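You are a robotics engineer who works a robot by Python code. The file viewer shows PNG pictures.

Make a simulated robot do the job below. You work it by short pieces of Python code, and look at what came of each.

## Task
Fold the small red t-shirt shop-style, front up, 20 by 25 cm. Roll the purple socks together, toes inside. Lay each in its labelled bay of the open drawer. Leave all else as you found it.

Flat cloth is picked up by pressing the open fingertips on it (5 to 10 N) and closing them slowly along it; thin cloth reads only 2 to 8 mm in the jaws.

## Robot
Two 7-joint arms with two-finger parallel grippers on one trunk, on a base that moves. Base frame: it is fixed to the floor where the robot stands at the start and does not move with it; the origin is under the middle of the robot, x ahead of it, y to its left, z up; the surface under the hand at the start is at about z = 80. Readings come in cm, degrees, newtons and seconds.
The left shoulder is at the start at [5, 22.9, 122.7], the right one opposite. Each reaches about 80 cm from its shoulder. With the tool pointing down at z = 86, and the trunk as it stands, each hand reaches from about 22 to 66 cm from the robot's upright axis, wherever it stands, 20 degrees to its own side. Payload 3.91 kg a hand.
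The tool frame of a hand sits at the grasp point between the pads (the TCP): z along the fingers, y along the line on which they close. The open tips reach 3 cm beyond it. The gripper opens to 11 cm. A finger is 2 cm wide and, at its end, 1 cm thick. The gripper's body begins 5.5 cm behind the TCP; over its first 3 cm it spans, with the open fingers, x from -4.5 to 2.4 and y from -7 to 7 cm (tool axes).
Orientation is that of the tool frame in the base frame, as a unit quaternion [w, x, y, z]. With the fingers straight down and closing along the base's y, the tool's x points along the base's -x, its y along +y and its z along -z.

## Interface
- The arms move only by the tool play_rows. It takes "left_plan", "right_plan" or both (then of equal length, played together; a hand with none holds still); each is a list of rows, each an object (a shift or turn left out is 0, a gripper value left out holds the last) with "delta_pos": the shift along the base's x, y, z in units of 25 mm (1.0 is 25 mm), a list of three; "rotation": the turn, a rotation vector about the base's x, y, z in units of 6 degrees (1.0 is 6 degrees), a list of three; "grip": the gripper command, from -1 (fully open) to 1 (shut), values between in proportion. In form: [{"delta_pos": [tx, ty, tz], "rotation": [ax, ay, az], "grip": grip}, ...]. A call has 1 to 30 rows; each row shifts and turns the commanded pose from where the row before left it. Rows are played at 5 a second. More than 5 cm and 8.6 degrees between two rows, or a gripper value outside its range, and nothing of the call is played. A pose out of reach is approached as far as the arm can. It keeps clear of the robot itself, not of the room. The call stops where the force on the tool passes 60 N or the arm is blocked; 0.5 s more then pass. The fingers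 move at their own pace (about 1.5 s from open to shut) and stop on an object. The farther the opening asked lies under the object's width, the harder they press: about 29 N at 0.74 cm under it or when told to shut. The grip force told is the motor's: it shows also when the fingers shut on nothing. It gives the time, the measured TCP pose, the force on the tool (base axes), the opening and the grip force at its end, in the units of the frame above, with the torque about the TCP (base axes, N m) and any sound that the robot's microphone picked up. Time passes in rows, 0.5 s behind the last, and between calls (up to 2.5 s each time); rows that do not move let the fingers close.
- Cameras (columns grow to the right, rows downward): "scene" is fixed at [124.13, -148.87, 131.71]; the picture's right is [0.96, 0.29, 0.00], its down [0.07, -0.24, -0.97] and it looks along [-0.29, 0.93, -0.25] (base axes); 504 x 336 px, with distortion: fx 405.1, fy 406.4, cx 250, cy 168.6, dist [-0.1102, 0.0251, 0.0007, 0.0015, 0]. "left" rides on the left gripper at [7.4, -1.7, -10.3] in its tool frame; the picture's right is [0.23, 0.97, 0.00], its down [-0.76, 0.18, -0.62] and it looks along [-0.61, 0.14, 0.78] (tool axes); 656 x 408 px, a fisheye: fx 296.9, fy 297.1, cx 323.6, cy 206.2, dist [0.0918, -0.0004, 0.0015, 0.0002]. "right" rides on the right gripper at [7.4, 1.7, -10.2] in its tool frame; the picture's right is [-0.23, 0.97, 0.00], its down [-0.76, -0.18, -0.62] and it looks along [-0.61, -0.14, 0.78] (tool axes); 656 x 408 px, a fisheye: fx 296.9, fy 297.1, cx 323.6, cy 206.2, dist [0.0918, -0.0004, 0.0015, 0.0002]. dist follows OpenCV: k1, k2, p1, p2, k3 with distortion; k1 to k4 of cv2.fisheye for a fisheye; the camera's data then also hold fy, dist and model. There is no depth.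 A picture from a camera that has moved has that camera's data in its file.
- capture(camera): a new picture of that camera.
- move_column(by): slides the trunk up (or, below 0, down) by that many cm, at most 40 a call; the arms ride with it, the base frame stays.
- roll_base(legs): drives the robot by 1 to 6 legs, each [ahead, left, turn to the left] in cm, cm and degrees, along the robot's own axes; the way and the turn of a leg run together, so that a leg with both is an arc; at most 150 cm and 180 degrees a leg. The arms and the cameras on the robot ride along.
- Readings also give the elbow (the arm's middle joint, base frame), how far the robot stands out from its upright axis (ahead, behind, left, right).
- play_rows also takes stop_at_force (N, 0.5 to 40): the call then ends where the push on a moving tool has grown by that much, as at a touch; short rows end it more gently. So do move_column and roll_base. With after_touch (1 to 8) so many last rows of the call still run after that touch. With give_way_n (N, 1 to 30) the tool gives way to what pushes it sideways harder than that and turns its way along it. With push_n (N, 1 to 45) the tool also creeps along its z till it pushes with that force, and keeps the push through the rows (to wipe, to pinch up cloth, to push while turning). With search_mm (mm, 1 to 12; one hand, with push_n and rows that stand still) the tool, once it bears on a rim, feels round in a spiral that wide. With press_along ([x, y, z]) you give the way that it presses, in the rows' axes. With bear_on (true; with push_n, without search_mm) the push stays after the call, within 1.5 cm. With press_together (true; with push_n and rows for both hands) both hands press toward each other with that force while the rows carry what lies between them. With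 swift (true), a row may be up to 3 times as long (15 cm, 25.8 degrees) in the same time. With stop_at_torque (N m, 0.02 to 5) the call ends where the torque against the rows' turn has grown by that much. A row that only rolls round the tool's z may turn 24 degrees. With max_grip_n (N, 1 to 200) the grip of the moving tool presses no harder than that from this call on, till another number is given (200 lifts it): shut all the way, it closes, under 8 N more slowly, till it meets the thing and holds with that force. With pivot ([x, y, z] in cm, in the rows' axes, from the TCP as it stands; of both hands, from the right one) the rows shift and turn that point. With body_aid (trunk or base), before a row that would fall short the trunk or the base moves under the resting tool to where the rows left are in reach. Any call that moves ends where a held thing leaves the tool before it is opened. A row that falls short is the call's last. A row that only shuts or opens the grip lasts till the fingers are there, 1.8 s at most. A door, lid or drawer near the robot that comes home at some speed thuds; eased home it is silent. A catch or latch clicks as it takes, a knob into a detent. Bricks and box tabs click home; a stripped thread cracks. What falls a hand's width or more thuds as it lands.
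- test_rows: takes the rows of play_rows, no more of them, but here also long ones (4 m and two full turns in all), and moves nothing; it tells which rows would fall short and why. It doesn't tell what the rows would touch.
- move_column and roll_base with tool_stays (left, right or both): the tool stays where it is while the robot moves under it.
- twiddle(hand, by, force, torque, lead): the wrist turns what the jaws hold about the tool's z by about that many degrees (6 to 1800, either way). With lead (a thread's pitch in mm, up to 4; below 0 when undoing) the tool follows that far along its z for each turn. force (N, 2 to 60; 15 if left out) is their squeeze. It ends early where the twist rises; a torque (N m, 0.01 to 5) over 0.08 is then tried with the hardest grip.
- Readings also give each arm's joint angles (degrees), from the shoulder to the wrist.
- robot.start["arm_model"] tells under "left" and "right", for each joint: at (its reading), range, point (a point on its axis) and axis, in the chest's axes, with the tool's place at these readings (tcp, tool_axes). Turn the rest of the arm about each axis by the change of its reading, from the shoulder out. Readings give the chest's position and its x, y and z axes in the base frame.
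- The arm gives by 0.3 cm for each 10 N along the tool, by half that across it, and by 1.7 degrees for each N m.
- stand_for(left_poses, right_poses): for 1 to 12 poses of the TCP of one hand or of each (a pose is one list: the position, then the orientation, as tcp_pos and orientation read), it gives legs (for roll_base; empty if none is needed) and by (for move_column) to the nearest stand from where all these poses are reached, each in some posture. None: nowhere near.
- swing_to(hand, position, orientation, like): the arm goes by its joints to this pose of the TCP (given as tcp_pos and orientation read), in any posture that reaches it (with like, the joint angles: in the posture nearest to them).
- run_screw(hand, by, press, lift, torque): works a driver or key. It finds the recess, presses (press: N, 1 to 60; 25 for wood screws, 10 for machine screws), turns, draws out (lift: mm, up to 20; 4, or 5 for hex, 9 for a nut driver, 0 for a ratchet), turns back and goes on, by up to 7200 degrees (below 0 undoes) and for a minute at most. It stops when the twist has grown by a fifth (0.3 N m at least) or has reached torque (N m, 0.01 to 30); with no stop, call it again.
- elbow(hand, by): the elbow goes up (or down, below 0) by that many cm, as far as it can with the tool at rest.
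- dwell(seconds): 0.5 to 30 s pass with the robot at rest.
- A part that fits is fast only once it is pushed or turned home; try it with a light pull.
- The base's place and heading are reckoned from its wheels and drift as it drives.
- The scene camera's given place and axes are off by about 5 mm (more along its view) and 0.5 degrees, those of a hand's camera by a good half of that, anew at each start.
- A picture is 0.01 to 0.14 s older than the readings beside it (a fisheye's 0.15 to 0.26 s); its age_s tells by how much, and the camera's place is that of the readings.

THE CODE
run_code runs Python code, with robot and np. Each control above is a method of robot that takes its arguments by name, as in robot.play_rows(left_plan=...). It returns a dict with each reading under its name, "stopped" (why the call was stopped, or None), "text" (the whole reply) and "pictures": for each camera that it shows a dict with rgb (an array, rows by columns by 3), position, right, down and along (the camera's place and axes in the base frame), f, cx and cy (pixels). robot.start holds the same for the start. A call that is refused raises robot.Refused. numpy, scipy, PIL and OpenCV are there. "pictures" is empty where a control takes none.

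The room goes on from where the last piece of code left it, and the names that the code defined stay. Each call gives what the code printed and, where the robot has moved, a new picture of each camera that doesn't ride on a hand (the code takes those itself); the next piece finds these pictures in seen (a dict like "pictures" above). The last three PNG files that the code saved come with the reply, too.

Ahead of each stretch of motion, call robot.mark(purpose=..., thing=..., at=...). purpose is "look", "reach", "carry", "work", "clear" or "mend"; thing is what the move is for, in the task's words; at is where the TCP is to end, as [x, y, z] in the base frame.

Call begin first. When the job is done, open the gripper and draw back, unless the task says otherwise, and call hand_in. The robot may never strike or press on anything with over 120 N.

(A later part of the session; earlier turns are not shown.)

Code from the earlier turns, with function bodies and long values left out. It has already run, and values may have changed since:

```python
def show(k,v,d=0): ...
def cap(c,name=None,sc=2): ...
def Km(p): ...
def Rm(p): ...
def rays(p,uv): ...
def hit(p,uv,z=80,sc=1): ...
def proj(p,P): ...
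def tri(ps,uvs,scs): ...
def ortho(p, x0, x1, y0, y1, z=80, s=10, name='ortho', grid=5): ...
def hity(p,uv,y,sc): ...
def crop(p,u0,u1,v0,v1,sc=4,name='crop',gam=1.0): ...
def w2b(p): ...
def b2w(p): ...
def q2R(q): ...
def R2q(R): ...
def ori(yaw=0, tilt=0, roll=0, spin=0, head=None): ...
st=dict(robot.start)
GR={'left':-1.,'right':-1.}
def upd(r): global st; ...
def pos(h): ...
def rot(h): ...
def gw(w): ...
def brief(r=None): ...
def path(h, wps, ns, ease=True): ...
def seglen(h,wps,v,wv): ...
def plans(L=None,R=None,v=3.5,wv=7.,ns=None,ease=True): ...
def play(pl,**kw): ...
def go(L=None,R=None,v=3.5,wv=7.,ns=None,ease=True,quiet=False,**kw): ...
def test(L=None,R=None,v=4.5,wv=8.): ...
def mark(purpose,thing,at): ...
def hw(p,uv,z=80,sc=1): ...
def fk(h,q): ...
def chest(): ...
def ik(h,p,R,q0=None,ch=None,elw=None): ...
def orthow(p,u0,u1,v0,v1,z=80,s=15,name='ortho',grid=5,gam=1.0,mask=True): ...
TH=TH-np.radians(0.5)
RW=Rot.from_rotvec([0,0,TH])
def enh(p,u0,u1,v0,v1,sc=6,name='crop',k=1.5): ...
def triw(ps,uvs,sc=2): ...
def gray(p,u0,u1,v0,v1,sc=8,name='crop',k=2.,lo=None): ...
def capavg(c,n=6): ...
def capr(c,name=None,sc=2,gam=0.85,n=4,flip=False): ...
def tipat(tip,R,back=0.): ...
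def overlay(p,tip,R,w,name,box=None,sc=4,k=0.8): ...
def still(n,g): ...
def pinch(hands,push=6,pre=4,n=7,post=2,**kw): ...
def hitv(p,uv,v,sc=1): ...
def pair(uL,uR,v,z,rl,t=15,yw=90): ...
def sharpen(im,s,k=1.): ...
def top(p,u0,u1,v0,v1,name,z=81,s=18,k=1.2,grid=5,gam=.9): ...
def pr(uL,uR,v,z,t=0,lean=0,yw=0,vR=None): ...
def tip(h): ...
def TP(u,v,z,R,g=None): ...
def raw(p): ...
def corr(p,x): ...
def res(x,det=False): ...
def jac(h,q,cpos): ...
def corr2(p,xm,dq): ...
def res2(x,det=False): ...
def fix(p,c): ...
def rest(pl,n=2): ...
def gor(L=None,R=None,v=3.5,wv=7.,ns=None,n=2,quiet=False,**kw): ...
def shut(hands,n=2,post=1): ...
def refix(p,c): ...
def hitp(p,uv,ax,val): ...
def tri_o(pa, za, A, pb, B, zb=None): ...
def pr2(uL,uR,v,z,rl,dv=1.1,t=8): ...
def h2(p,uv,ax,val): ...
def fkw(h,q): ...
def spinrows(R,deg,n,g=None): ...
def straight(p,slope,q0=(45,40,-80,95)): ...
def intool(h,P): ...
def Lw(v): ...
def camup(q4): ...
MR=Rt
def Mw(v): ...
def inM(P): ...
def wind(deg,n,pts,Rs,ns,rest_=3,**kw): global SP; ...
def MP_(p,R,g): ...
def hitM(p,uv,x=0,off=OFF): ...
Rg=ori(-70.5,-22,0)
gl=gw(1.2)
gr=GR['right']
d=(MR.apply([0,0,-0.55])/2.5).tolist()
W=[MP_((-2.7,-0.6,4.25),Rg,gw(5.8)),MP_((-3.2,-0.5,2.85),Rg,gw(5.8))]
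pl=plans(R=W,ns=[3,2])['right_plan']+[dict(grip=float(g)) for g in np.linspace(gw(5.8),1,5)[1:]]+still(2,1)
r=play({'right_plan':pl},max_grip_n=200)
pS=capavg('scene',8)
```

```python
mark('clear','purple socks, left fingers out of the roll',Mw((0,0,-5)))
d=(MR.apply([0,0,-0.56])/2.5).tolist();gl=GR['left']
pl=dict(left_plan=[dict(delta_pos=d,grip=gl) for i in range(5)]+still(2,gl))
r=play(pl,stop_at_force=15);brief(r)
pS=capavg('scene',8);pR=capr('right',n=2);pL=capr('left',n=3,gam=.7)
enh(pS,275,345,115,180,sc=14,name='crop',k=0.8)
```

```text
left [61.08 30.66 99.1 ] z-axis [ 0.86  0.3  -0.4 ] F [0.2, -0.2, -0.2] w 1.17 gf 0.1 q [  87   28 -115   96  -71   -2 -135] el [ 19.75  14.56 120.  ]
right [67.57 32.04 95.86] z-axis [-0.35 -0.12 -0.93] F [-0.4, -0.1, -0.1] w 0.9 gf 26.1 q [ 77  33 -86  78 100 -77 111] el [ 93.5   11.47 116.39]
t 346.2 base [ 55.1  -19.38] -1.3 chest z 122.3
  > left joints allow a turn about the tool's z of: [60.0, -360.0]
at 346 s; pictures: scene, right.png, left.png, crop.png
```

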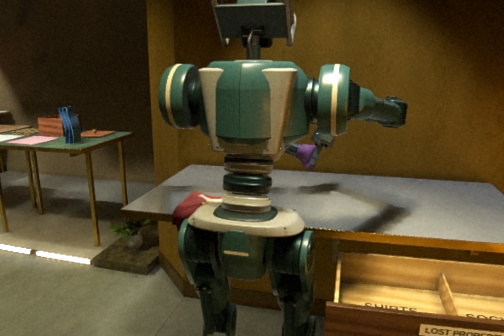

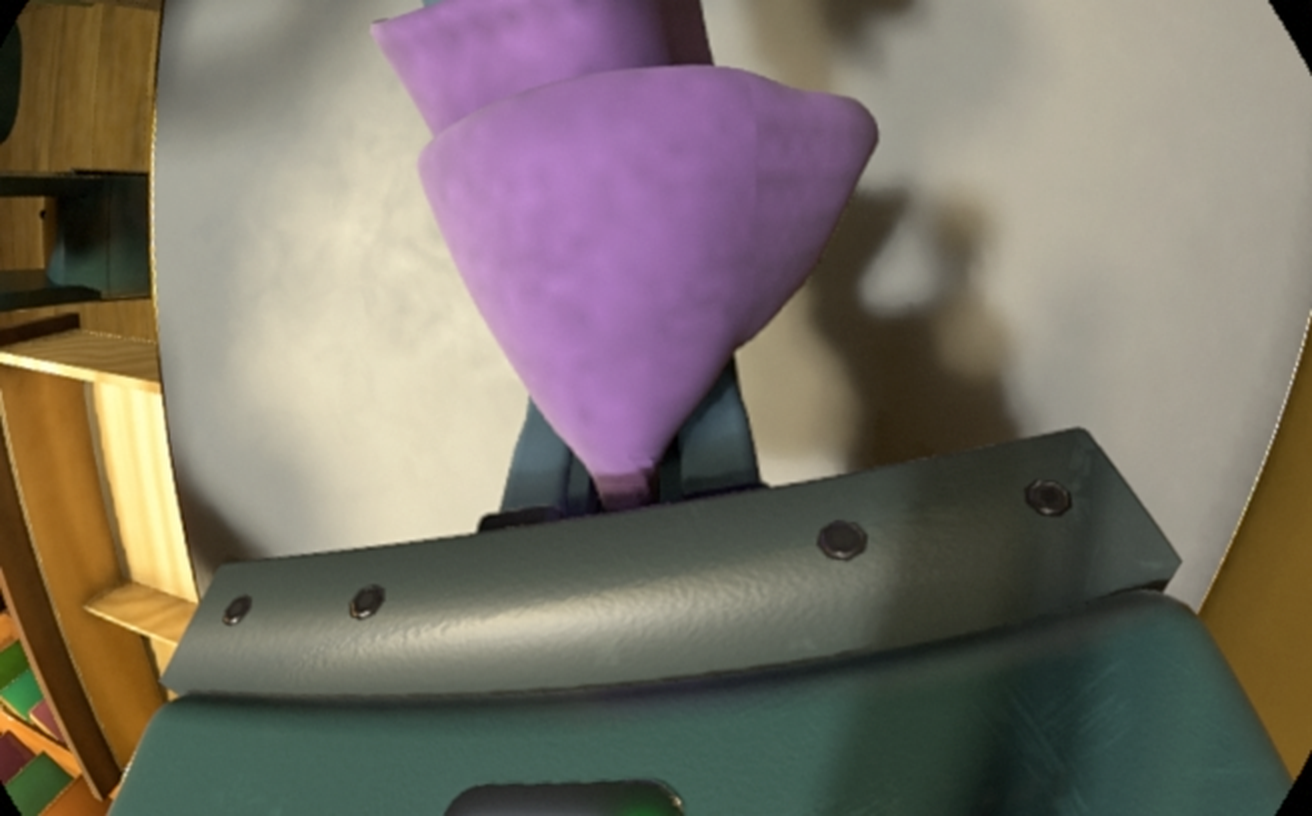

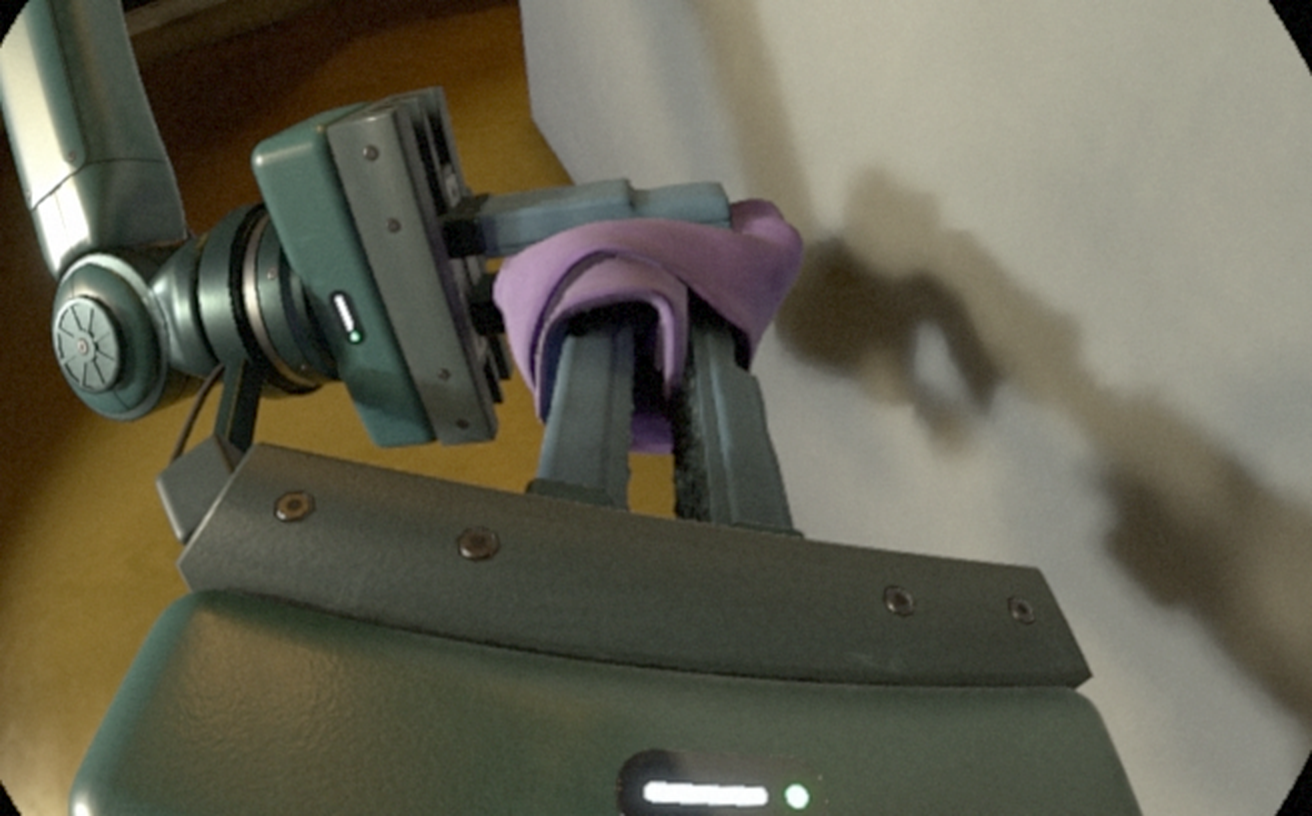

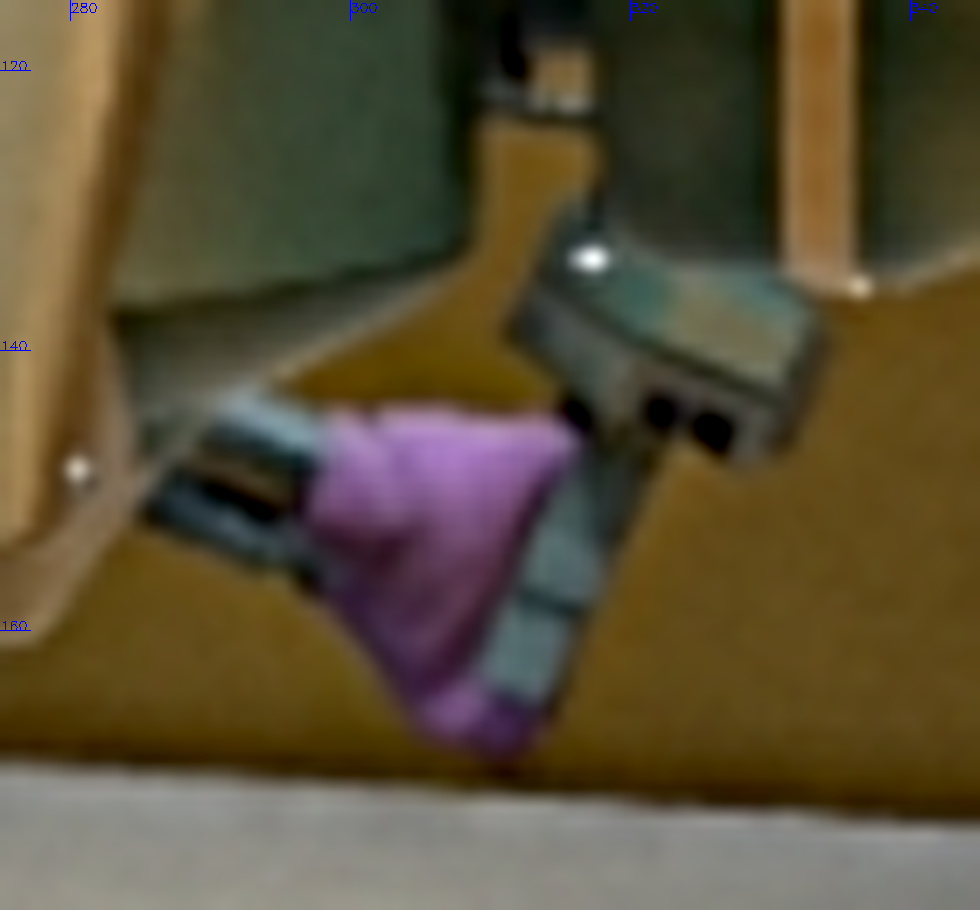

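```python
mark('clear','purple socks, left fingers out of the roll',Mw((0,0,-14)))
pl=dict(left_plan=[dict(delta_pos=(MR.apply([0,0,-s])/2.5).tolist(),grip=gl) for s in (.7,1,1,1.2,1.4,1.8,1.9)]+still(2,gl))
r=play(pl);brief(r)
pS=capavg('scene',8);pR=capr('right',n=2);pL=capavg('left',5)
p2=dict(pL);p2['rgb']=(255*(pL['rgb']/255.)**0.6).astype(np.uint8);enh(p2,230,420,50,210,sc=6,name='crop2')
enh(pS,275,345,115,180,sc=14,name='crop',k=0.8)
```

```text
left [ 53.24  27.95 102.75] z-axis [ 0.86  0.3  -0.4 ] F [-0.1, 0.2, 0.2] w 1.2 gf 0.1 q [  83   47 -104  110  -76    8 -136] el [ 11.24   8.99 119.1 ]
right [67.56 32.05 95.9 ] z-axis [-0.35 -0.12 -0.93] F [0.1, -0.3, 0.0] w 0.9 gf 25.8 q [ 77  33 -86  78 100 -77 111] el [ 93.51  11.48 116.29]
t 348.5 base [ 55.1  -19.37] -1.3 chest z 122.23
  > left joints allow a turn about the tool's z of: [40.0, -360.0]
at 349 s; pictures: scene, right.png, crop2.png, crop.png
```

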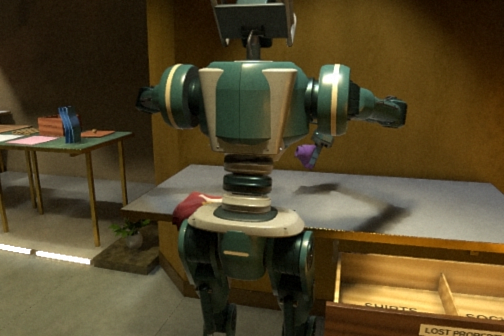

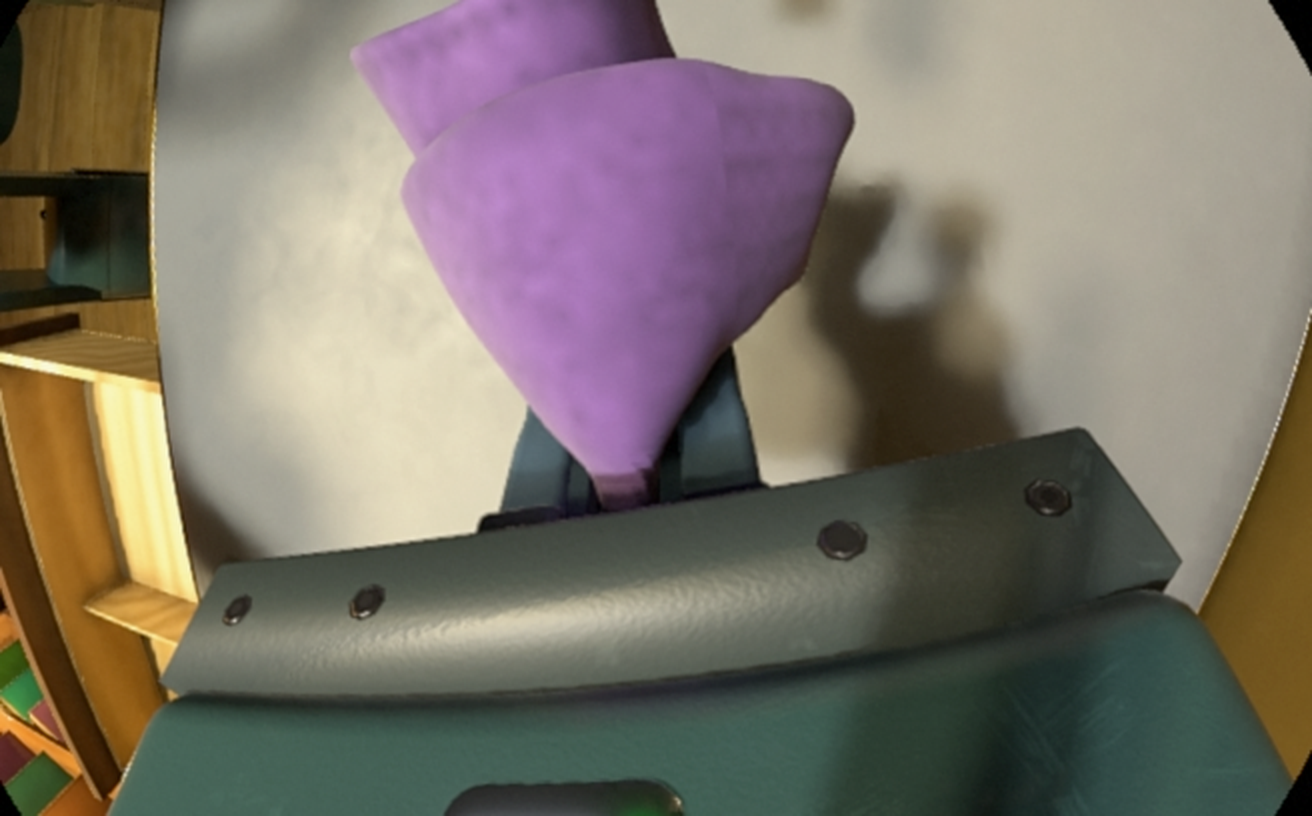

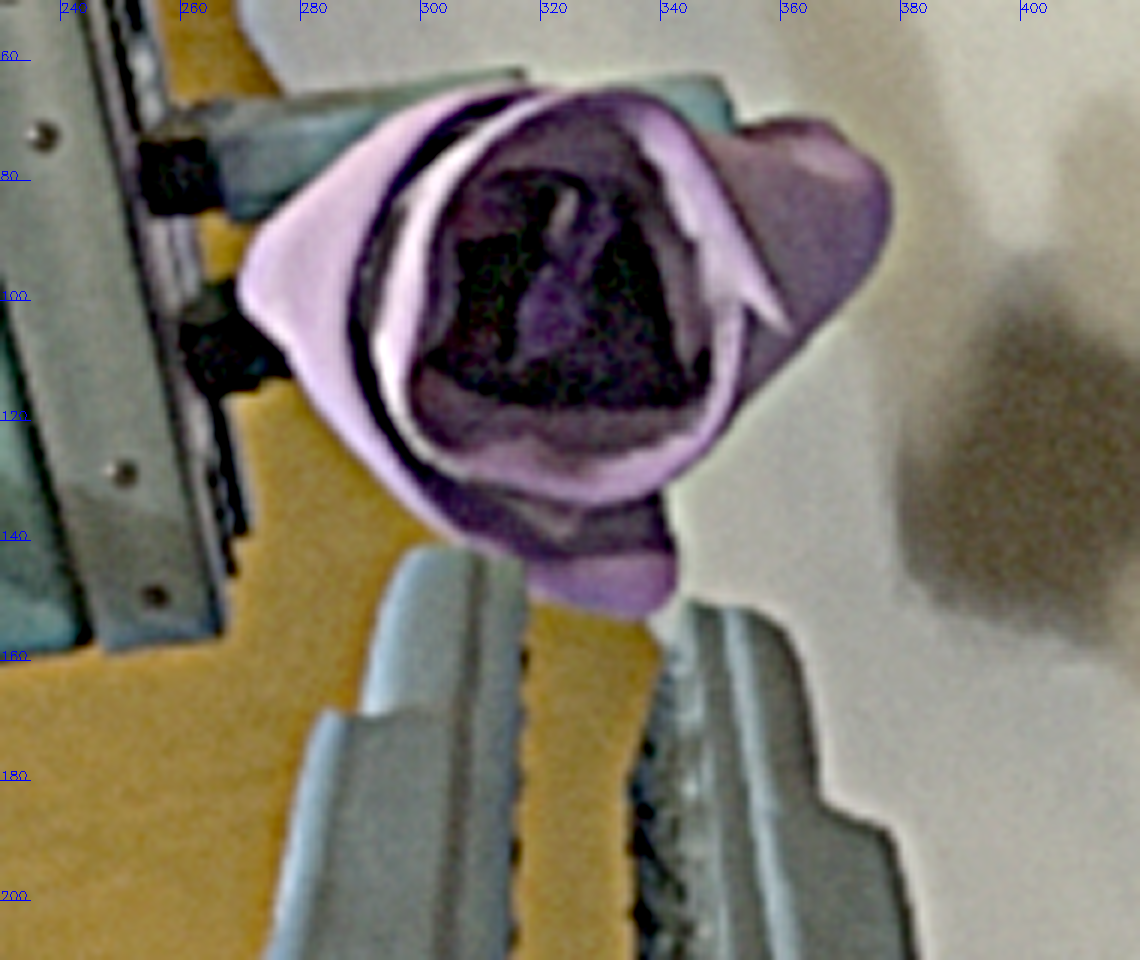

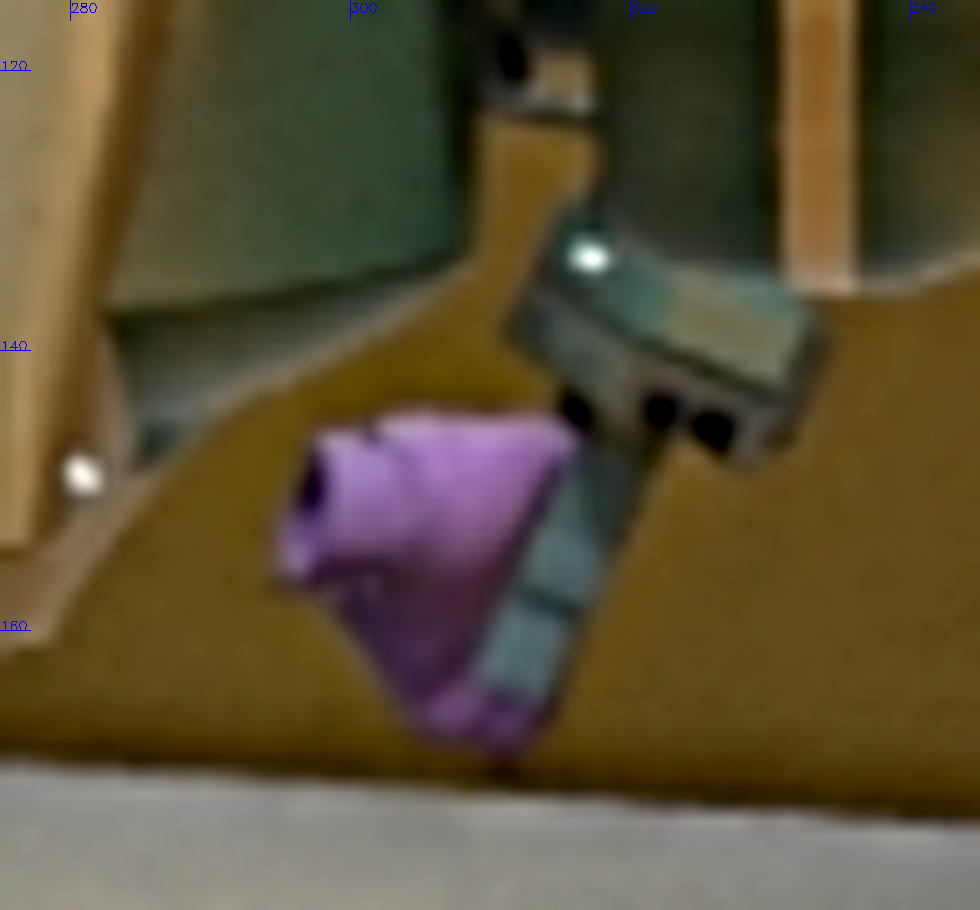

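```python
Rp=ori(0,0,-45)
W=[TP(78,28,97,ori(-55,-12,-5)),TP(105,8,96,ori(-20,0,-25)),TP(124,-12,86,ori(0,0,-40)),TP(129,-15,76,Rp)]
Wd=TP(131,-15,62,Rp)
r=test(R=W+[Wd])
for w in W+[Wd]: print(ik('right',w[0],w[1]))
```

```text
every row is in reach
(array([ 84.,  45., -88.,  87.,  98., -91.,  96.]), 0.0, array([ 98.73,   8.16, 119.84]))
(array([ 72.,  94., -86., 124.,  67., -97.,  50.]), 0.0, array([108.87, -15.33, 122.41]))
(array([  38.,  115., -108.,  112.,   16.,  -42.,   57.]), 0.0, array([106.6 , -22.63, 130.78]))
(array([  37.,   92., -125.,   87.,   -0.,  -40.,   87.]), 0.0, array([108.83, -15.92, 121.25]))
(array([  16.,   58., -126.,   42.,    4.,  -26.,  109.]), 0.0, array([103.32, -11.33, 104.82]))
at 349 s; pictures: scene
```

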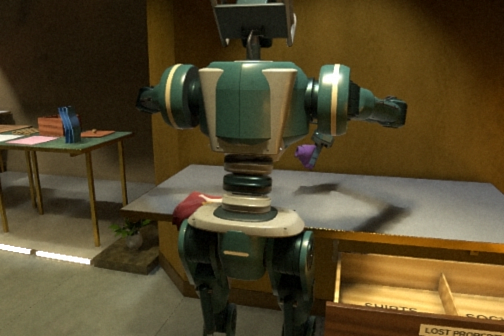

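```python
W=[TP(79,27,97,ori(-55,-12,-5)),TP(105,9,94,ori(-22,0,-24)),TP(122,-9,86,ori(-4,0,-38)),TP(129,-14.5,76,Rp)]
r=test(R=W)
if 'every row' in r['text']:
    mark('carry','purple socks to the SOCKS bay',Wd[0])
    gor(R=W,v=3.6,wv=7,n=2)
    pS=capavg('scene',8);pR=capr('right',n=3)
    enh(pS,380,504,190,336,sc=7,name='crop',k=0.8)
```

```text
every row is in reach
left [ 53.26  27.95 102.76] z-axis [ 0.86  0.3  -0.4 ] F [0.0, 0.2, 0.2] w 1.2 gf 0.0 q [  83   46 -104  110  -76    8 -136] el [ 11.24   8.99 119.1 ]
right [126.86 -14.49  78.01] z-axis [ 0.7  -0.01 -0.71] F [-2.2, -2.2, -1.4] w 0.87 gf 25.7 q [  59   93 -144   87    2  -40   83] el [108.83 -16.57 121.1 ]
t 354.0 base [ 55.1  -19.38] -1.3 chest z 122.22
  > right joints allow a turn about the tool's z of: [90.0, -250.0]
at 355 s; pictures: scene, right.png, crop.png
```

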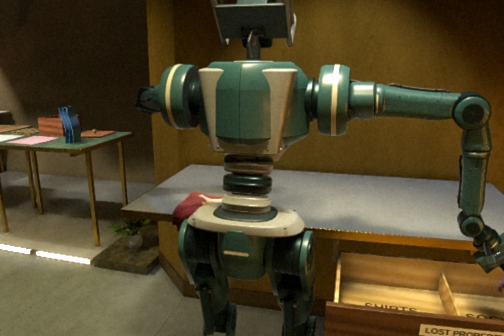

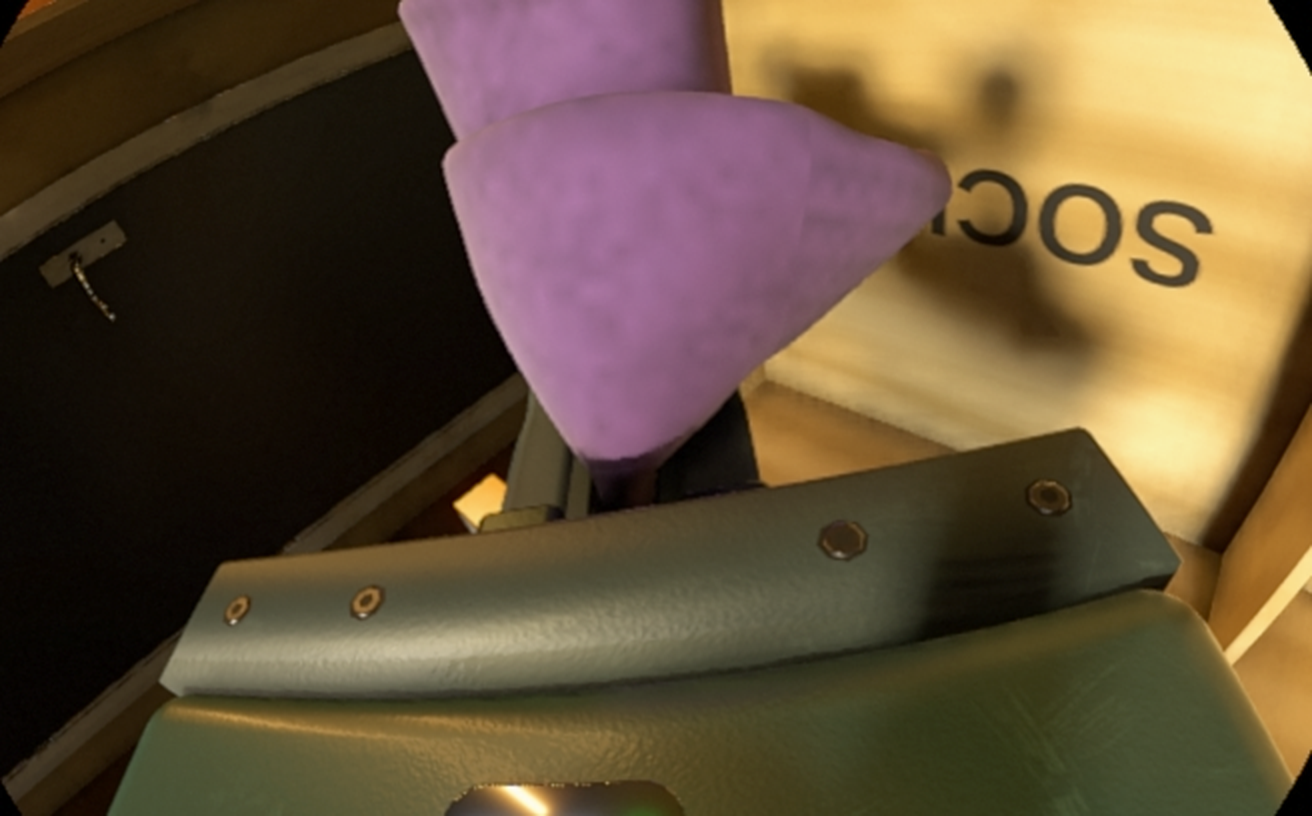

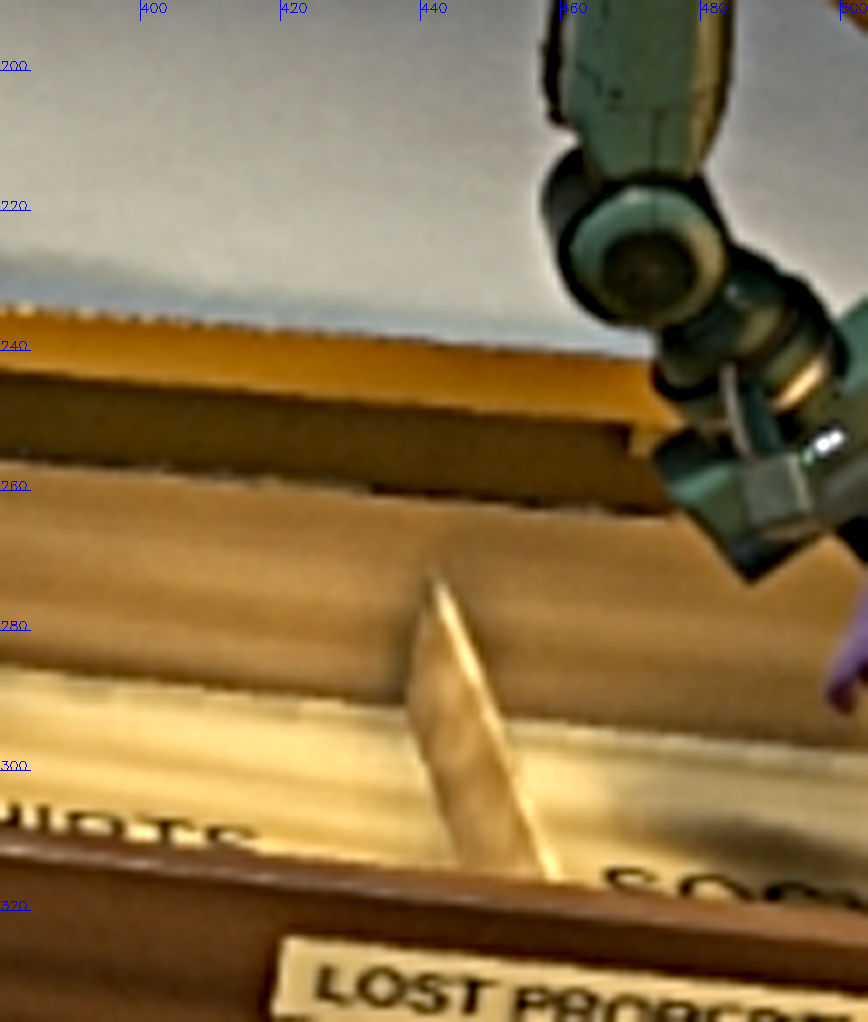

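```python
print('floor corners',hw(pR,(382,190),60),hw(pR,(611,276),60),hw(pR,(656,178),60))
print('divider top',hw(pR,(614,329),68),hw(pR,(656,278),68))
print('S',triw([pS,pR],[(468,315.5),(604,112)],1), hw(pR,(604,112),60))
print('flap',triw([pS,pR],[(500.5,291.5),(475,93)],1))
print('corner',triw([pS,pR],[(439,291),(611,276)],1),triw([pS,pR],[(442.5,272),(614,329)],1))
print('body low corner',hitp(pS,(487,273),1,-17),hitp(pS,(473.5,256.5),1,-17),hitp(pS,(473,243),1,-14.5),hitp(pS,(463,233),1,-14.5))
```

```text
floor corners [[139.36   2.03  60.  ]] [[111.97   2.03  60.  ]] [[112.48  -8.78  60.  ]]
divider top [[111.75  -1.21  68.  ]] [[111.74  -7.1   68.  ]]
S (array([117.39, -13.76,  63.34]), [array([1., 0.]), array([2., 2.])]) [[117.42 -12.61  60.  ]]
flap (array([122.44, -17.86,  74.23]), [array([-2.,  0.]), array([-13.,  -3.])])
corner (array([112.16,   0.68,  61.84]), [array([1., 1.]), array([1., 5.])]) (array([111.8 ,  -1.86,  69.48]), [array([1., 3.]), array([-1., 13.])])
body low corner [[118.9  -17.    78.93]] [[114.76 -17.    83.37]] [[114.86 -14.5   86.13]] [[111.9  -14.5   88.77]]
at 355 s; pictures: none, as the robot has not moved
```

```python
Rp=ori(0,15,-47)
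W=[TP(134.8,-12.5,66.5,Rp)]
W2=[TP(132.3,-12.5,63.0,Rp),TP(130.3,-12.5,60.3,Rp)]
r=test(R=W+W2)
if 'every row' in r['text']:
    mark('carry','purple socks to the SOCKS bay',W2[0][0])
    go(R=W,v=2.5,quiet=True)
    r=go(R=W2,ns=[7,9],stop_at_force=4,ease=False)
    print(tip('right'))
    pS=capavg('scene',6);pR=capr('right',n=3)
    enh(pS,400,504,230,336,sc=8,name='crop',k=0.8)
```

```text
every row is in reach
STOPPED stopped in row 11 (right hand): the force on the tool changed by as much as was asked; the commanded pose now lies on the row's line, as far along as the tool got
left [ 53.26  27.95 102.75] z-axis [ 0.86  0.3  -0.4 ] F [0.2, -0.1, 0.4] w 1.2 gf 0.0 q [  83   46 -104  110  -76    8 -136] el [ 11.24   8.99 119.1 ]
right [129.6  -13.24  64.44] z-axis [ 0.71  0.26 -0.65] F [-0.2, 0.3, 1.0] w 0.87 gf 25.9 q [   7   55 -121   34  -26  -34  137] el [102.3 -13.6 103.2]
t 359.9 base [ 55.1  -19.37] -1.3 chest z 122.25
  > right joints allow a turn about the tool's z of: [40.0, -320.0]
  > stopped in row 11 (right hand): the force on the tool changed by as much as was asked; the commanded pose now lies on the row's line, as far along as the tool got
[131.73 -12.45  62.48]
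at 360 s; pictures: scene, right.png, crop.png
```

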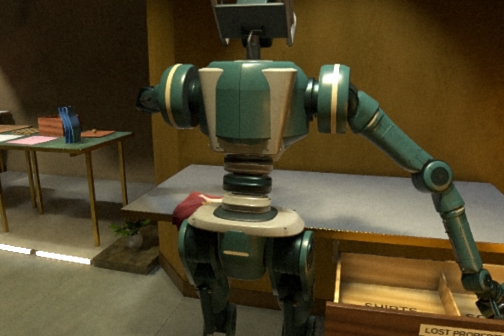

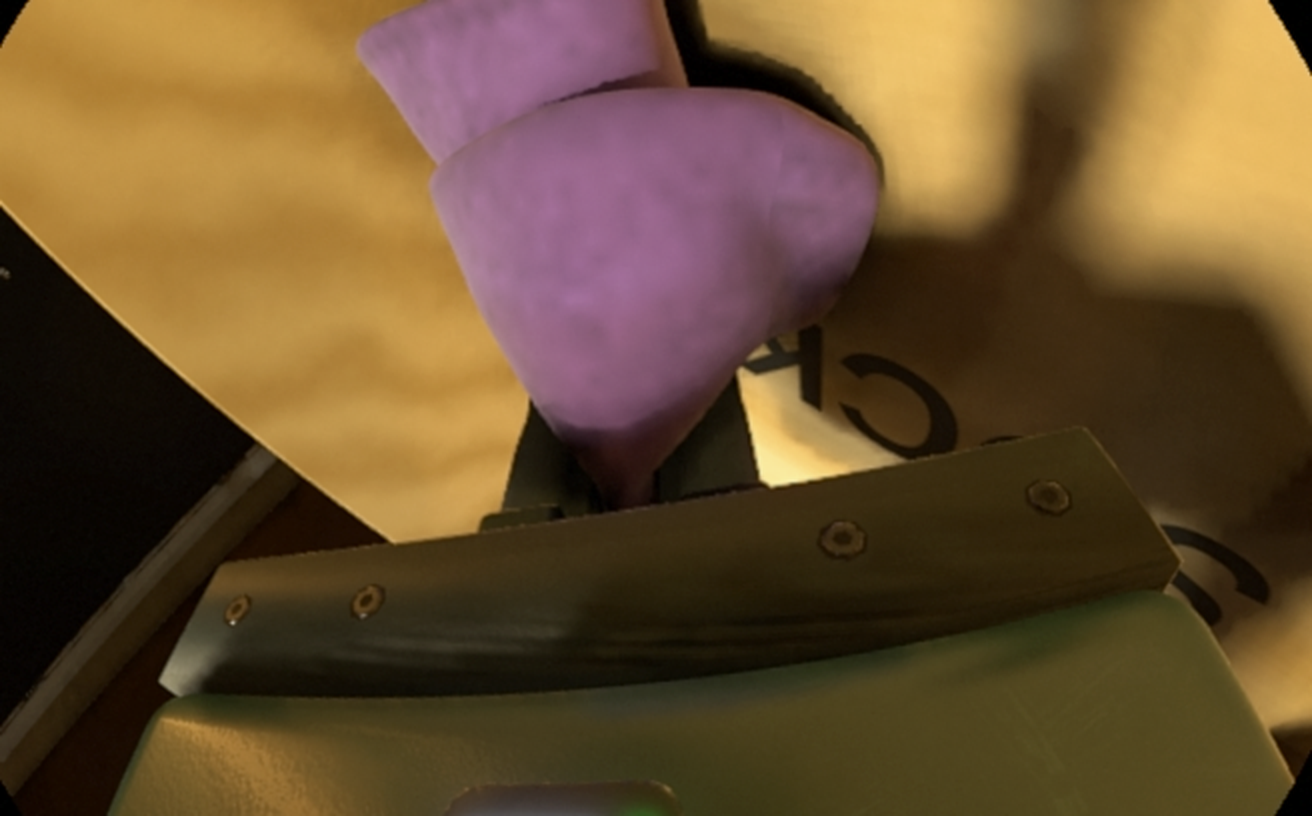

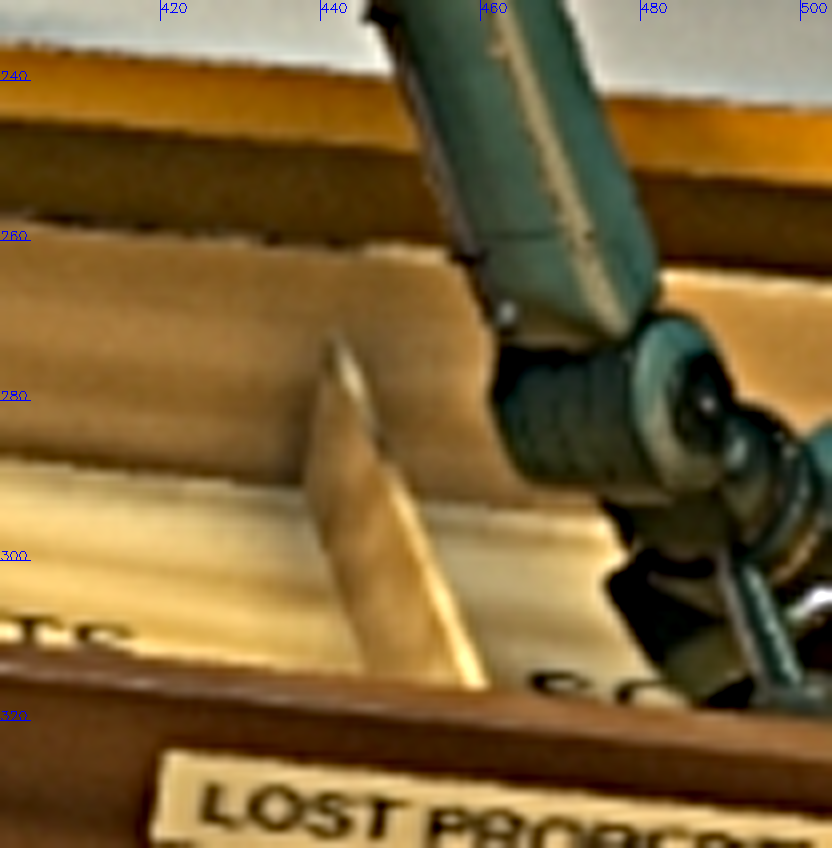

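```python
t0=tip('right');Rn=rot('right')
def Tw(v,R=Rn): return RW.inv().apply(R.apply(v))
t1=t0+Tw([0,-1.5,0])+[0,0,.25]
t2=t1+Tw([-4.0,0,0])
W=[TP(*t1,Rp,gw(3.9)),TP(*t1,Rp,gw(3.9)),TP(*t2,Rp,gw(3.9)),TP(130,-11,70,ori(0,10,-42),gw(4.5)),TP(127,-15,75,ori(0,0,-32),gw(6))]
r=test(R=W)
if 'every row' in r['text']:
    mark('clear','purple socks',W[-1][0])
    gor(R=W,ns=[4,2,4,4,3],n=3)
    pR=capr('right',n=4)
```

```text
every row is in reach
left [ 53.27  27.95 102.76] z-axis [ 0.86  0.3  -0.4 ] F [-0.1, 0.1, 0.0] w 1.2 gf 0.0 q [  83   46 -104  110  -76    8 -136] el [ 11.24   8.99 119.1 ]
right [125.41 -15.05  77.51] z-axis [ 0.53 -0.   -0.85] F [1.2, 0.4, -0.1] w 6.03 gf 0.1 q [  29   96 -115   86    4  -23   82] el [108.84 -16.58 122.89]
t 363.9 base [ 55.1  -19.37] -1.3 chest z 122.26
  > right joints allow a turn about the tool's z of: [110.0, -260.0]
at 364 s; pictures: scene, right.png
```

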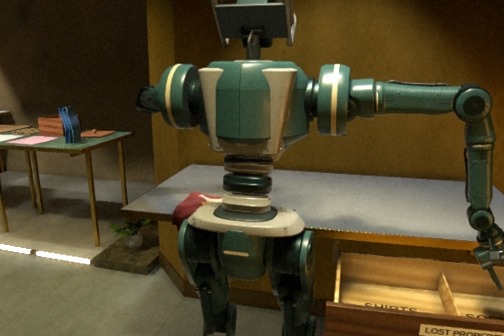

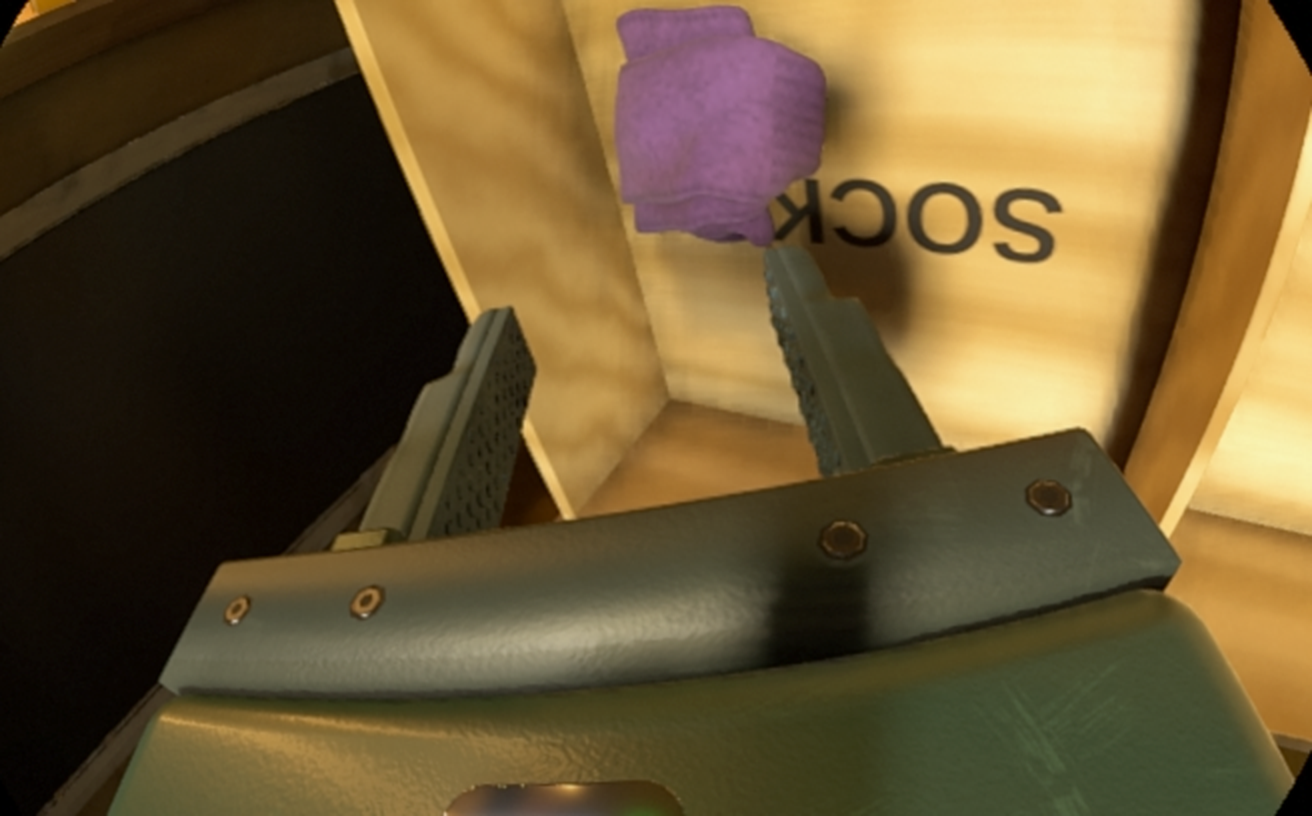

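```python
pR=capavg('right',10);pSock1=pR
enh(pR,290,440,0,135,sc=7,name='crop',k=1.5)
top(pR,110,142,-28,4,'top',z=63.5,s=28,grid=2)
```

```text
at 364 s; pictures: crop.png, top.png
```

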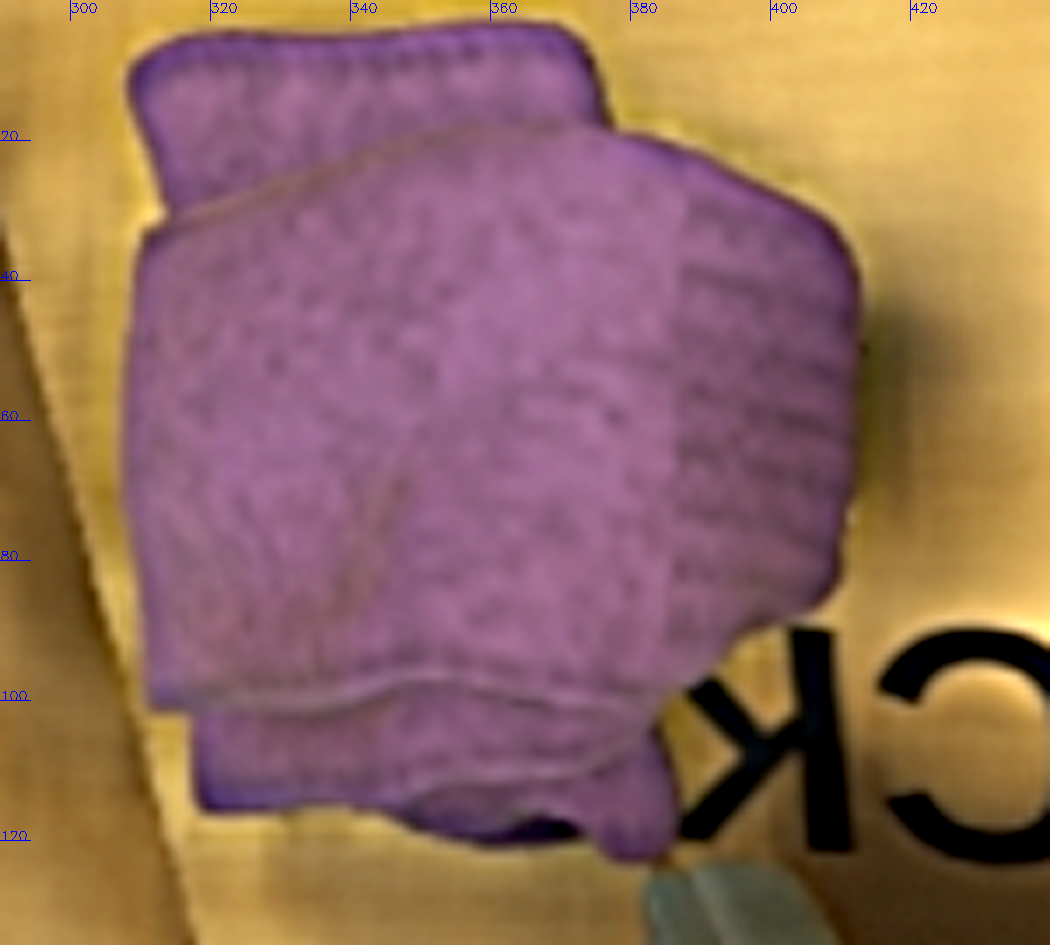

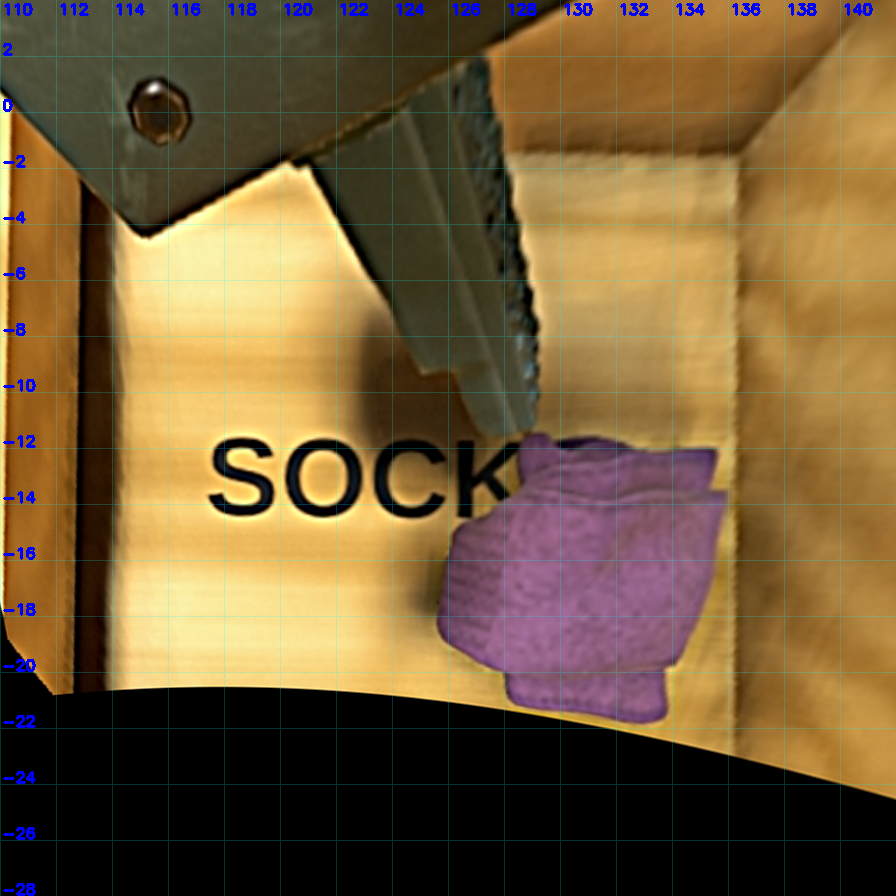

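```python
print(st['stands out'])
def chest_at(u,v,dz=0):
    c,Rc=chest();b=st['robot x, y, heading'];bw=b2w([b[0],b[1],0]);return (c+RW.apply([u-bw[0],v-bw[1],dz]),Rc)
def seq(h,spin,du,q0):
    sg=-1 if h=='left' else 1
    q=q0
    for nm,base,p,tau in [('pre',(32,-49),(32+sg*9,-13,97),65),('grasp',(32,-49),(32+sg*du,0,80.5),85),('lift',(32,-49),(32+sg*du,-3,108),50),('over',(98,-58),(98+sg*du,-6,104),45),('touch',(98,-58),(98+sg*du,-4,84),35),('end',(98,-58),(98+sg*du,-22.5,62.5),18),('stroke',(98,-58),(98+sg*du,-27,63),0)]:
        R=ori(0,tau,0,spin);ch=chest_at(*base)
        q,e,el=ik(h,tipat(p,R),R,q,ch);print(h,nm,q,e,el.round(0))
seq('left',-90,6.5,[30,30,-50,90,0,-30,0]);print()
seq('left',90,8.2,[30,30,-50,90,0,-30,-150]);print()
seq('right',90,6.5,[30,30,-50,90,0,-30,0])
```

```text
[50.0, 30.0, 51.0, 76.0]
left pre [  8.  28. -68. 142. -43. -93. -28.] 0.0 [ -4. -38.  95.]
left grasp [ 20.  20. -78.  83. -67. -68.  20.] 0.0 [  0. -33.  94.]
left lift [  25.   -9.  -33.  131.  -23. -113.  -70.] 0.0 [ 15. -29.  95.]
left over [  27.   -9.  -26.  117.  -17. -105.  -70.] 0.0 [ 81. -37.  96.]
left touch [ 16.  -5. -24.  94. -13. -79. -65.] 0.0 [ 79. -42.  93.]
left end [ -7.  -2. -28.  84. -15. -63. -57.] 0.0 [ 77. -54.  91.]
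left stroke [ -4.  -4. -25.  84.  -6. -82. -63.] 0.0 [ 78. -53.  91.]

left pre [  56.   31. -109.  142.  -20. -113. -170.] 0.6 [ -5. -21. 107.]
left grasp [  49.   19. -119.   85.  -39.  -90. -142.] 0.0 [  1. -22. 102.]
left lift [  95.   33.  -95.  133.   42.  -95. -170.] 0.0 [ -6. -16. 124.]
left over [ 104.   31. -110.  119.   48.  -76. -170.] 0.0 [ 61. -25. 128.]
left touch [  82.   23. -118.   96.   38.  -60. -170.] 0.0 [ 65. -23. 117.]
left end [  55.   17. -125.   85.   27.  -54. -160.] 0.0 [ 68. -28. 104.]
left stroke [  65.   12. -136.   85.   58.  -42. -170.] 0.0 [ 70. -25. 108.]

right pre [ 10.  29. -68. 141. -41. -92. -28.] 0.0 [ 68. -39.  95.]
right grasp [ 21.  20. -79.  82. -67. -67.  20.] 0.0 [ 64. -33.  95.]
right lift [  27.   -8.  -35.  130.  -20. -113.  -68.] 0.0 [ 50. -29.  96.]
right over [  29.   -8.  -29.  116.  -14. -104.  -68.] 0.0 [116. -37.  96.]
right touch [ 18.  -4. -28.  93. -11. -79. -63.] 0.0 [118. -42.  93.]
right end [ -5.   0. -32.  83. -13. -64. -55.] 0.0 [120. -54.  91.]
right stroke [ -2.  -2. -29.  83.  -3. -82. -62.] 0.0 [119. -53.  91.]
at 364 s; pictures: none, as the robot has not moved
```

```python
def lev(yaw,tau,spin): return ori(yaw,tau,0,spin)
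# the left hand's present spin
Rl=rot('left')
for sp in range(-180,181,10):
    d=np.degrees((lev(-70.5,66,sp)*Rl.inv()).magnitude())
    if d<12: print(sp,d)
g8=gw(9)
Lp=[TP(53,26,101,lev(-55,68,130),gw(3)),TP(50,24,100,lev(-35,69,190),gw(5)),TP(48,22,99,lev(-15,70,240),gw(7)),TP(47,20,98,lev(0,70,270),g8)]
Rp_=[TP(119,-10,89,ori(0,15,-28,15),gw(6)),TP(100,6,97,ori(-10,40,-15,45),gw(7)),TP(80,17,99,ori(-5,60,-5,72),gw(8)),TP(64,20,98,lev(0,70,90),g8)]
r=test(L=Lp,R=Rp_)
```

```text
60 9.661260572657541
70 0.4493764446732572
80 10.347149108719096
right hand would fall short: row 16, 17, 18, 19, 20, 21, 22, 23, 24, 25, 26, 27, 28, 29, 30 (row 16: joint 4 at its end (1 is at the shoulder); short by 2.4 cm and 2.0 degrees; another posture of the arm reaches the last pose; with body_aid the robot looks for a place from which the rows are in reach)
at 364 s; pictures: scene
```

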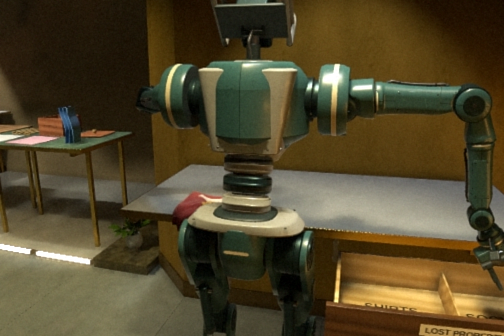

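```python
Lp=[TP(54,27,101,lev(-55,68,125),gw(3)),TP(51,26,100,lev(-35,69,180),gw(5)),TP(48,24,98.5,lev(-15,70,230),gw(7)),TP(47,22,97,lev(0,68,270),g8)]
Rp_=[TP(121,-7,88,ori(0,12,-28,15),gw(6)),TP(106,15,93,ori(-10,35,-18,42),gw(7)),TP(85,26,96,ori(-5,55,-5,70),gw(8)),TP(64,22,97,lev(0,68,90),g8)]
r=test(L=Lp,R=Rp_)
if 'every row' in r['text']:
    mark('reach','red t-shirt, collar end',[32,-10,97])
    r=go(L=Lp,R=Rp_,v=4.0,wv=7.6,max_grip_n=200)
    print(st['stands out'])
```

```text
every row is in reach
left [46.97 19.15 98.06] z-axis [ 0.    0.93 -0.38] F [0.0, 3.4, -1.8] w 8.82 gf 0.0 q [  38   33  -86  134  -28 -100   -8] el [ 17.25   3.36 101.1 ]
right [64.01 19.27 98.11] z-axis [ 0.01  0.93 -0.38] F [-1.1, -1.0, 0.5] w 8.97 gf 0.2 q [ 28  32 -75 134 -31 -92 -17] el [93.01 -1.91 98.29]
t 371.4 base [ 55.1  -19.37] -1.3 chest z 122.23
  > left joints allow a turn about the tool's z of: [240.0, -160.0]
  > right joints allow a turn about the tool's z of: [130.0, -240.0]
[44.0, 30.0, 44.0, 44.0]
at 371 s; pictures: scene
```

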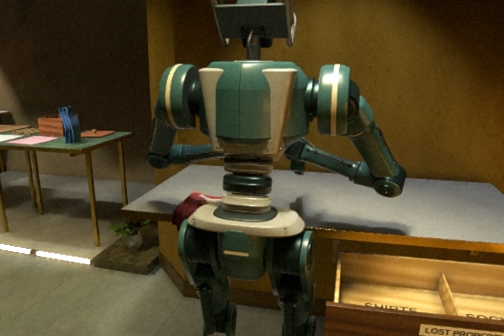

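```python
def base():
    b=st['robot x, y, heading'];return b2w([b[0],b[1],0])[:2],b[2]-np.degrees(TH)-90
def leg(p0,p1,hd):
    d=np.array(p1)-np.array(p0);a=np.radians(hd);return [float(-d[0]*np.sin(a)+d[1]*np.cos(a)),float(-d[0]*np.cos(a)-d[1]*np.sin(a)),0]
b,hd=base();L1=leg(b,(31.2,-52),hd);print(L1)
mark('reach','red t-shirt, collar end',[32,-13,98])
r=upd(robot.roll_base(legs=[L1]));brief(r)
pS=capavg('scene',8);pR=capr('right',n=3);pL=capr('left',n=3)
enh(pS,130,260,170,250,sc=8,name='crop',k=0.8)
```

```text
[-33.16480704109178, 23.15294153325143, 0]
left [ 22.39 -14.06  98.17] z-axis [ 0.01  0.93 -0.38] F [-0.2, 2.9, -2.2] w 8.82 gf 0.1 q [  39   33  -86  134  -28 -100   -8] el [ -7.32 -29.7  101.09]
right [ 39.37 -14.03  98.15] z-axis [ 0.01  0.93 -0.38] F [-1.4, -1.0, 0.7] w 8.97 gf 0.0 q [ 28  32 -75 134 -31 -92 -17] el [ 68.31 -35.16  98.29]
t 373.9 base [ 30.17 -52.22] -1.4 chest z 122.24
at 374 s; pictures: scene, right.png, left.png, crop.png
```

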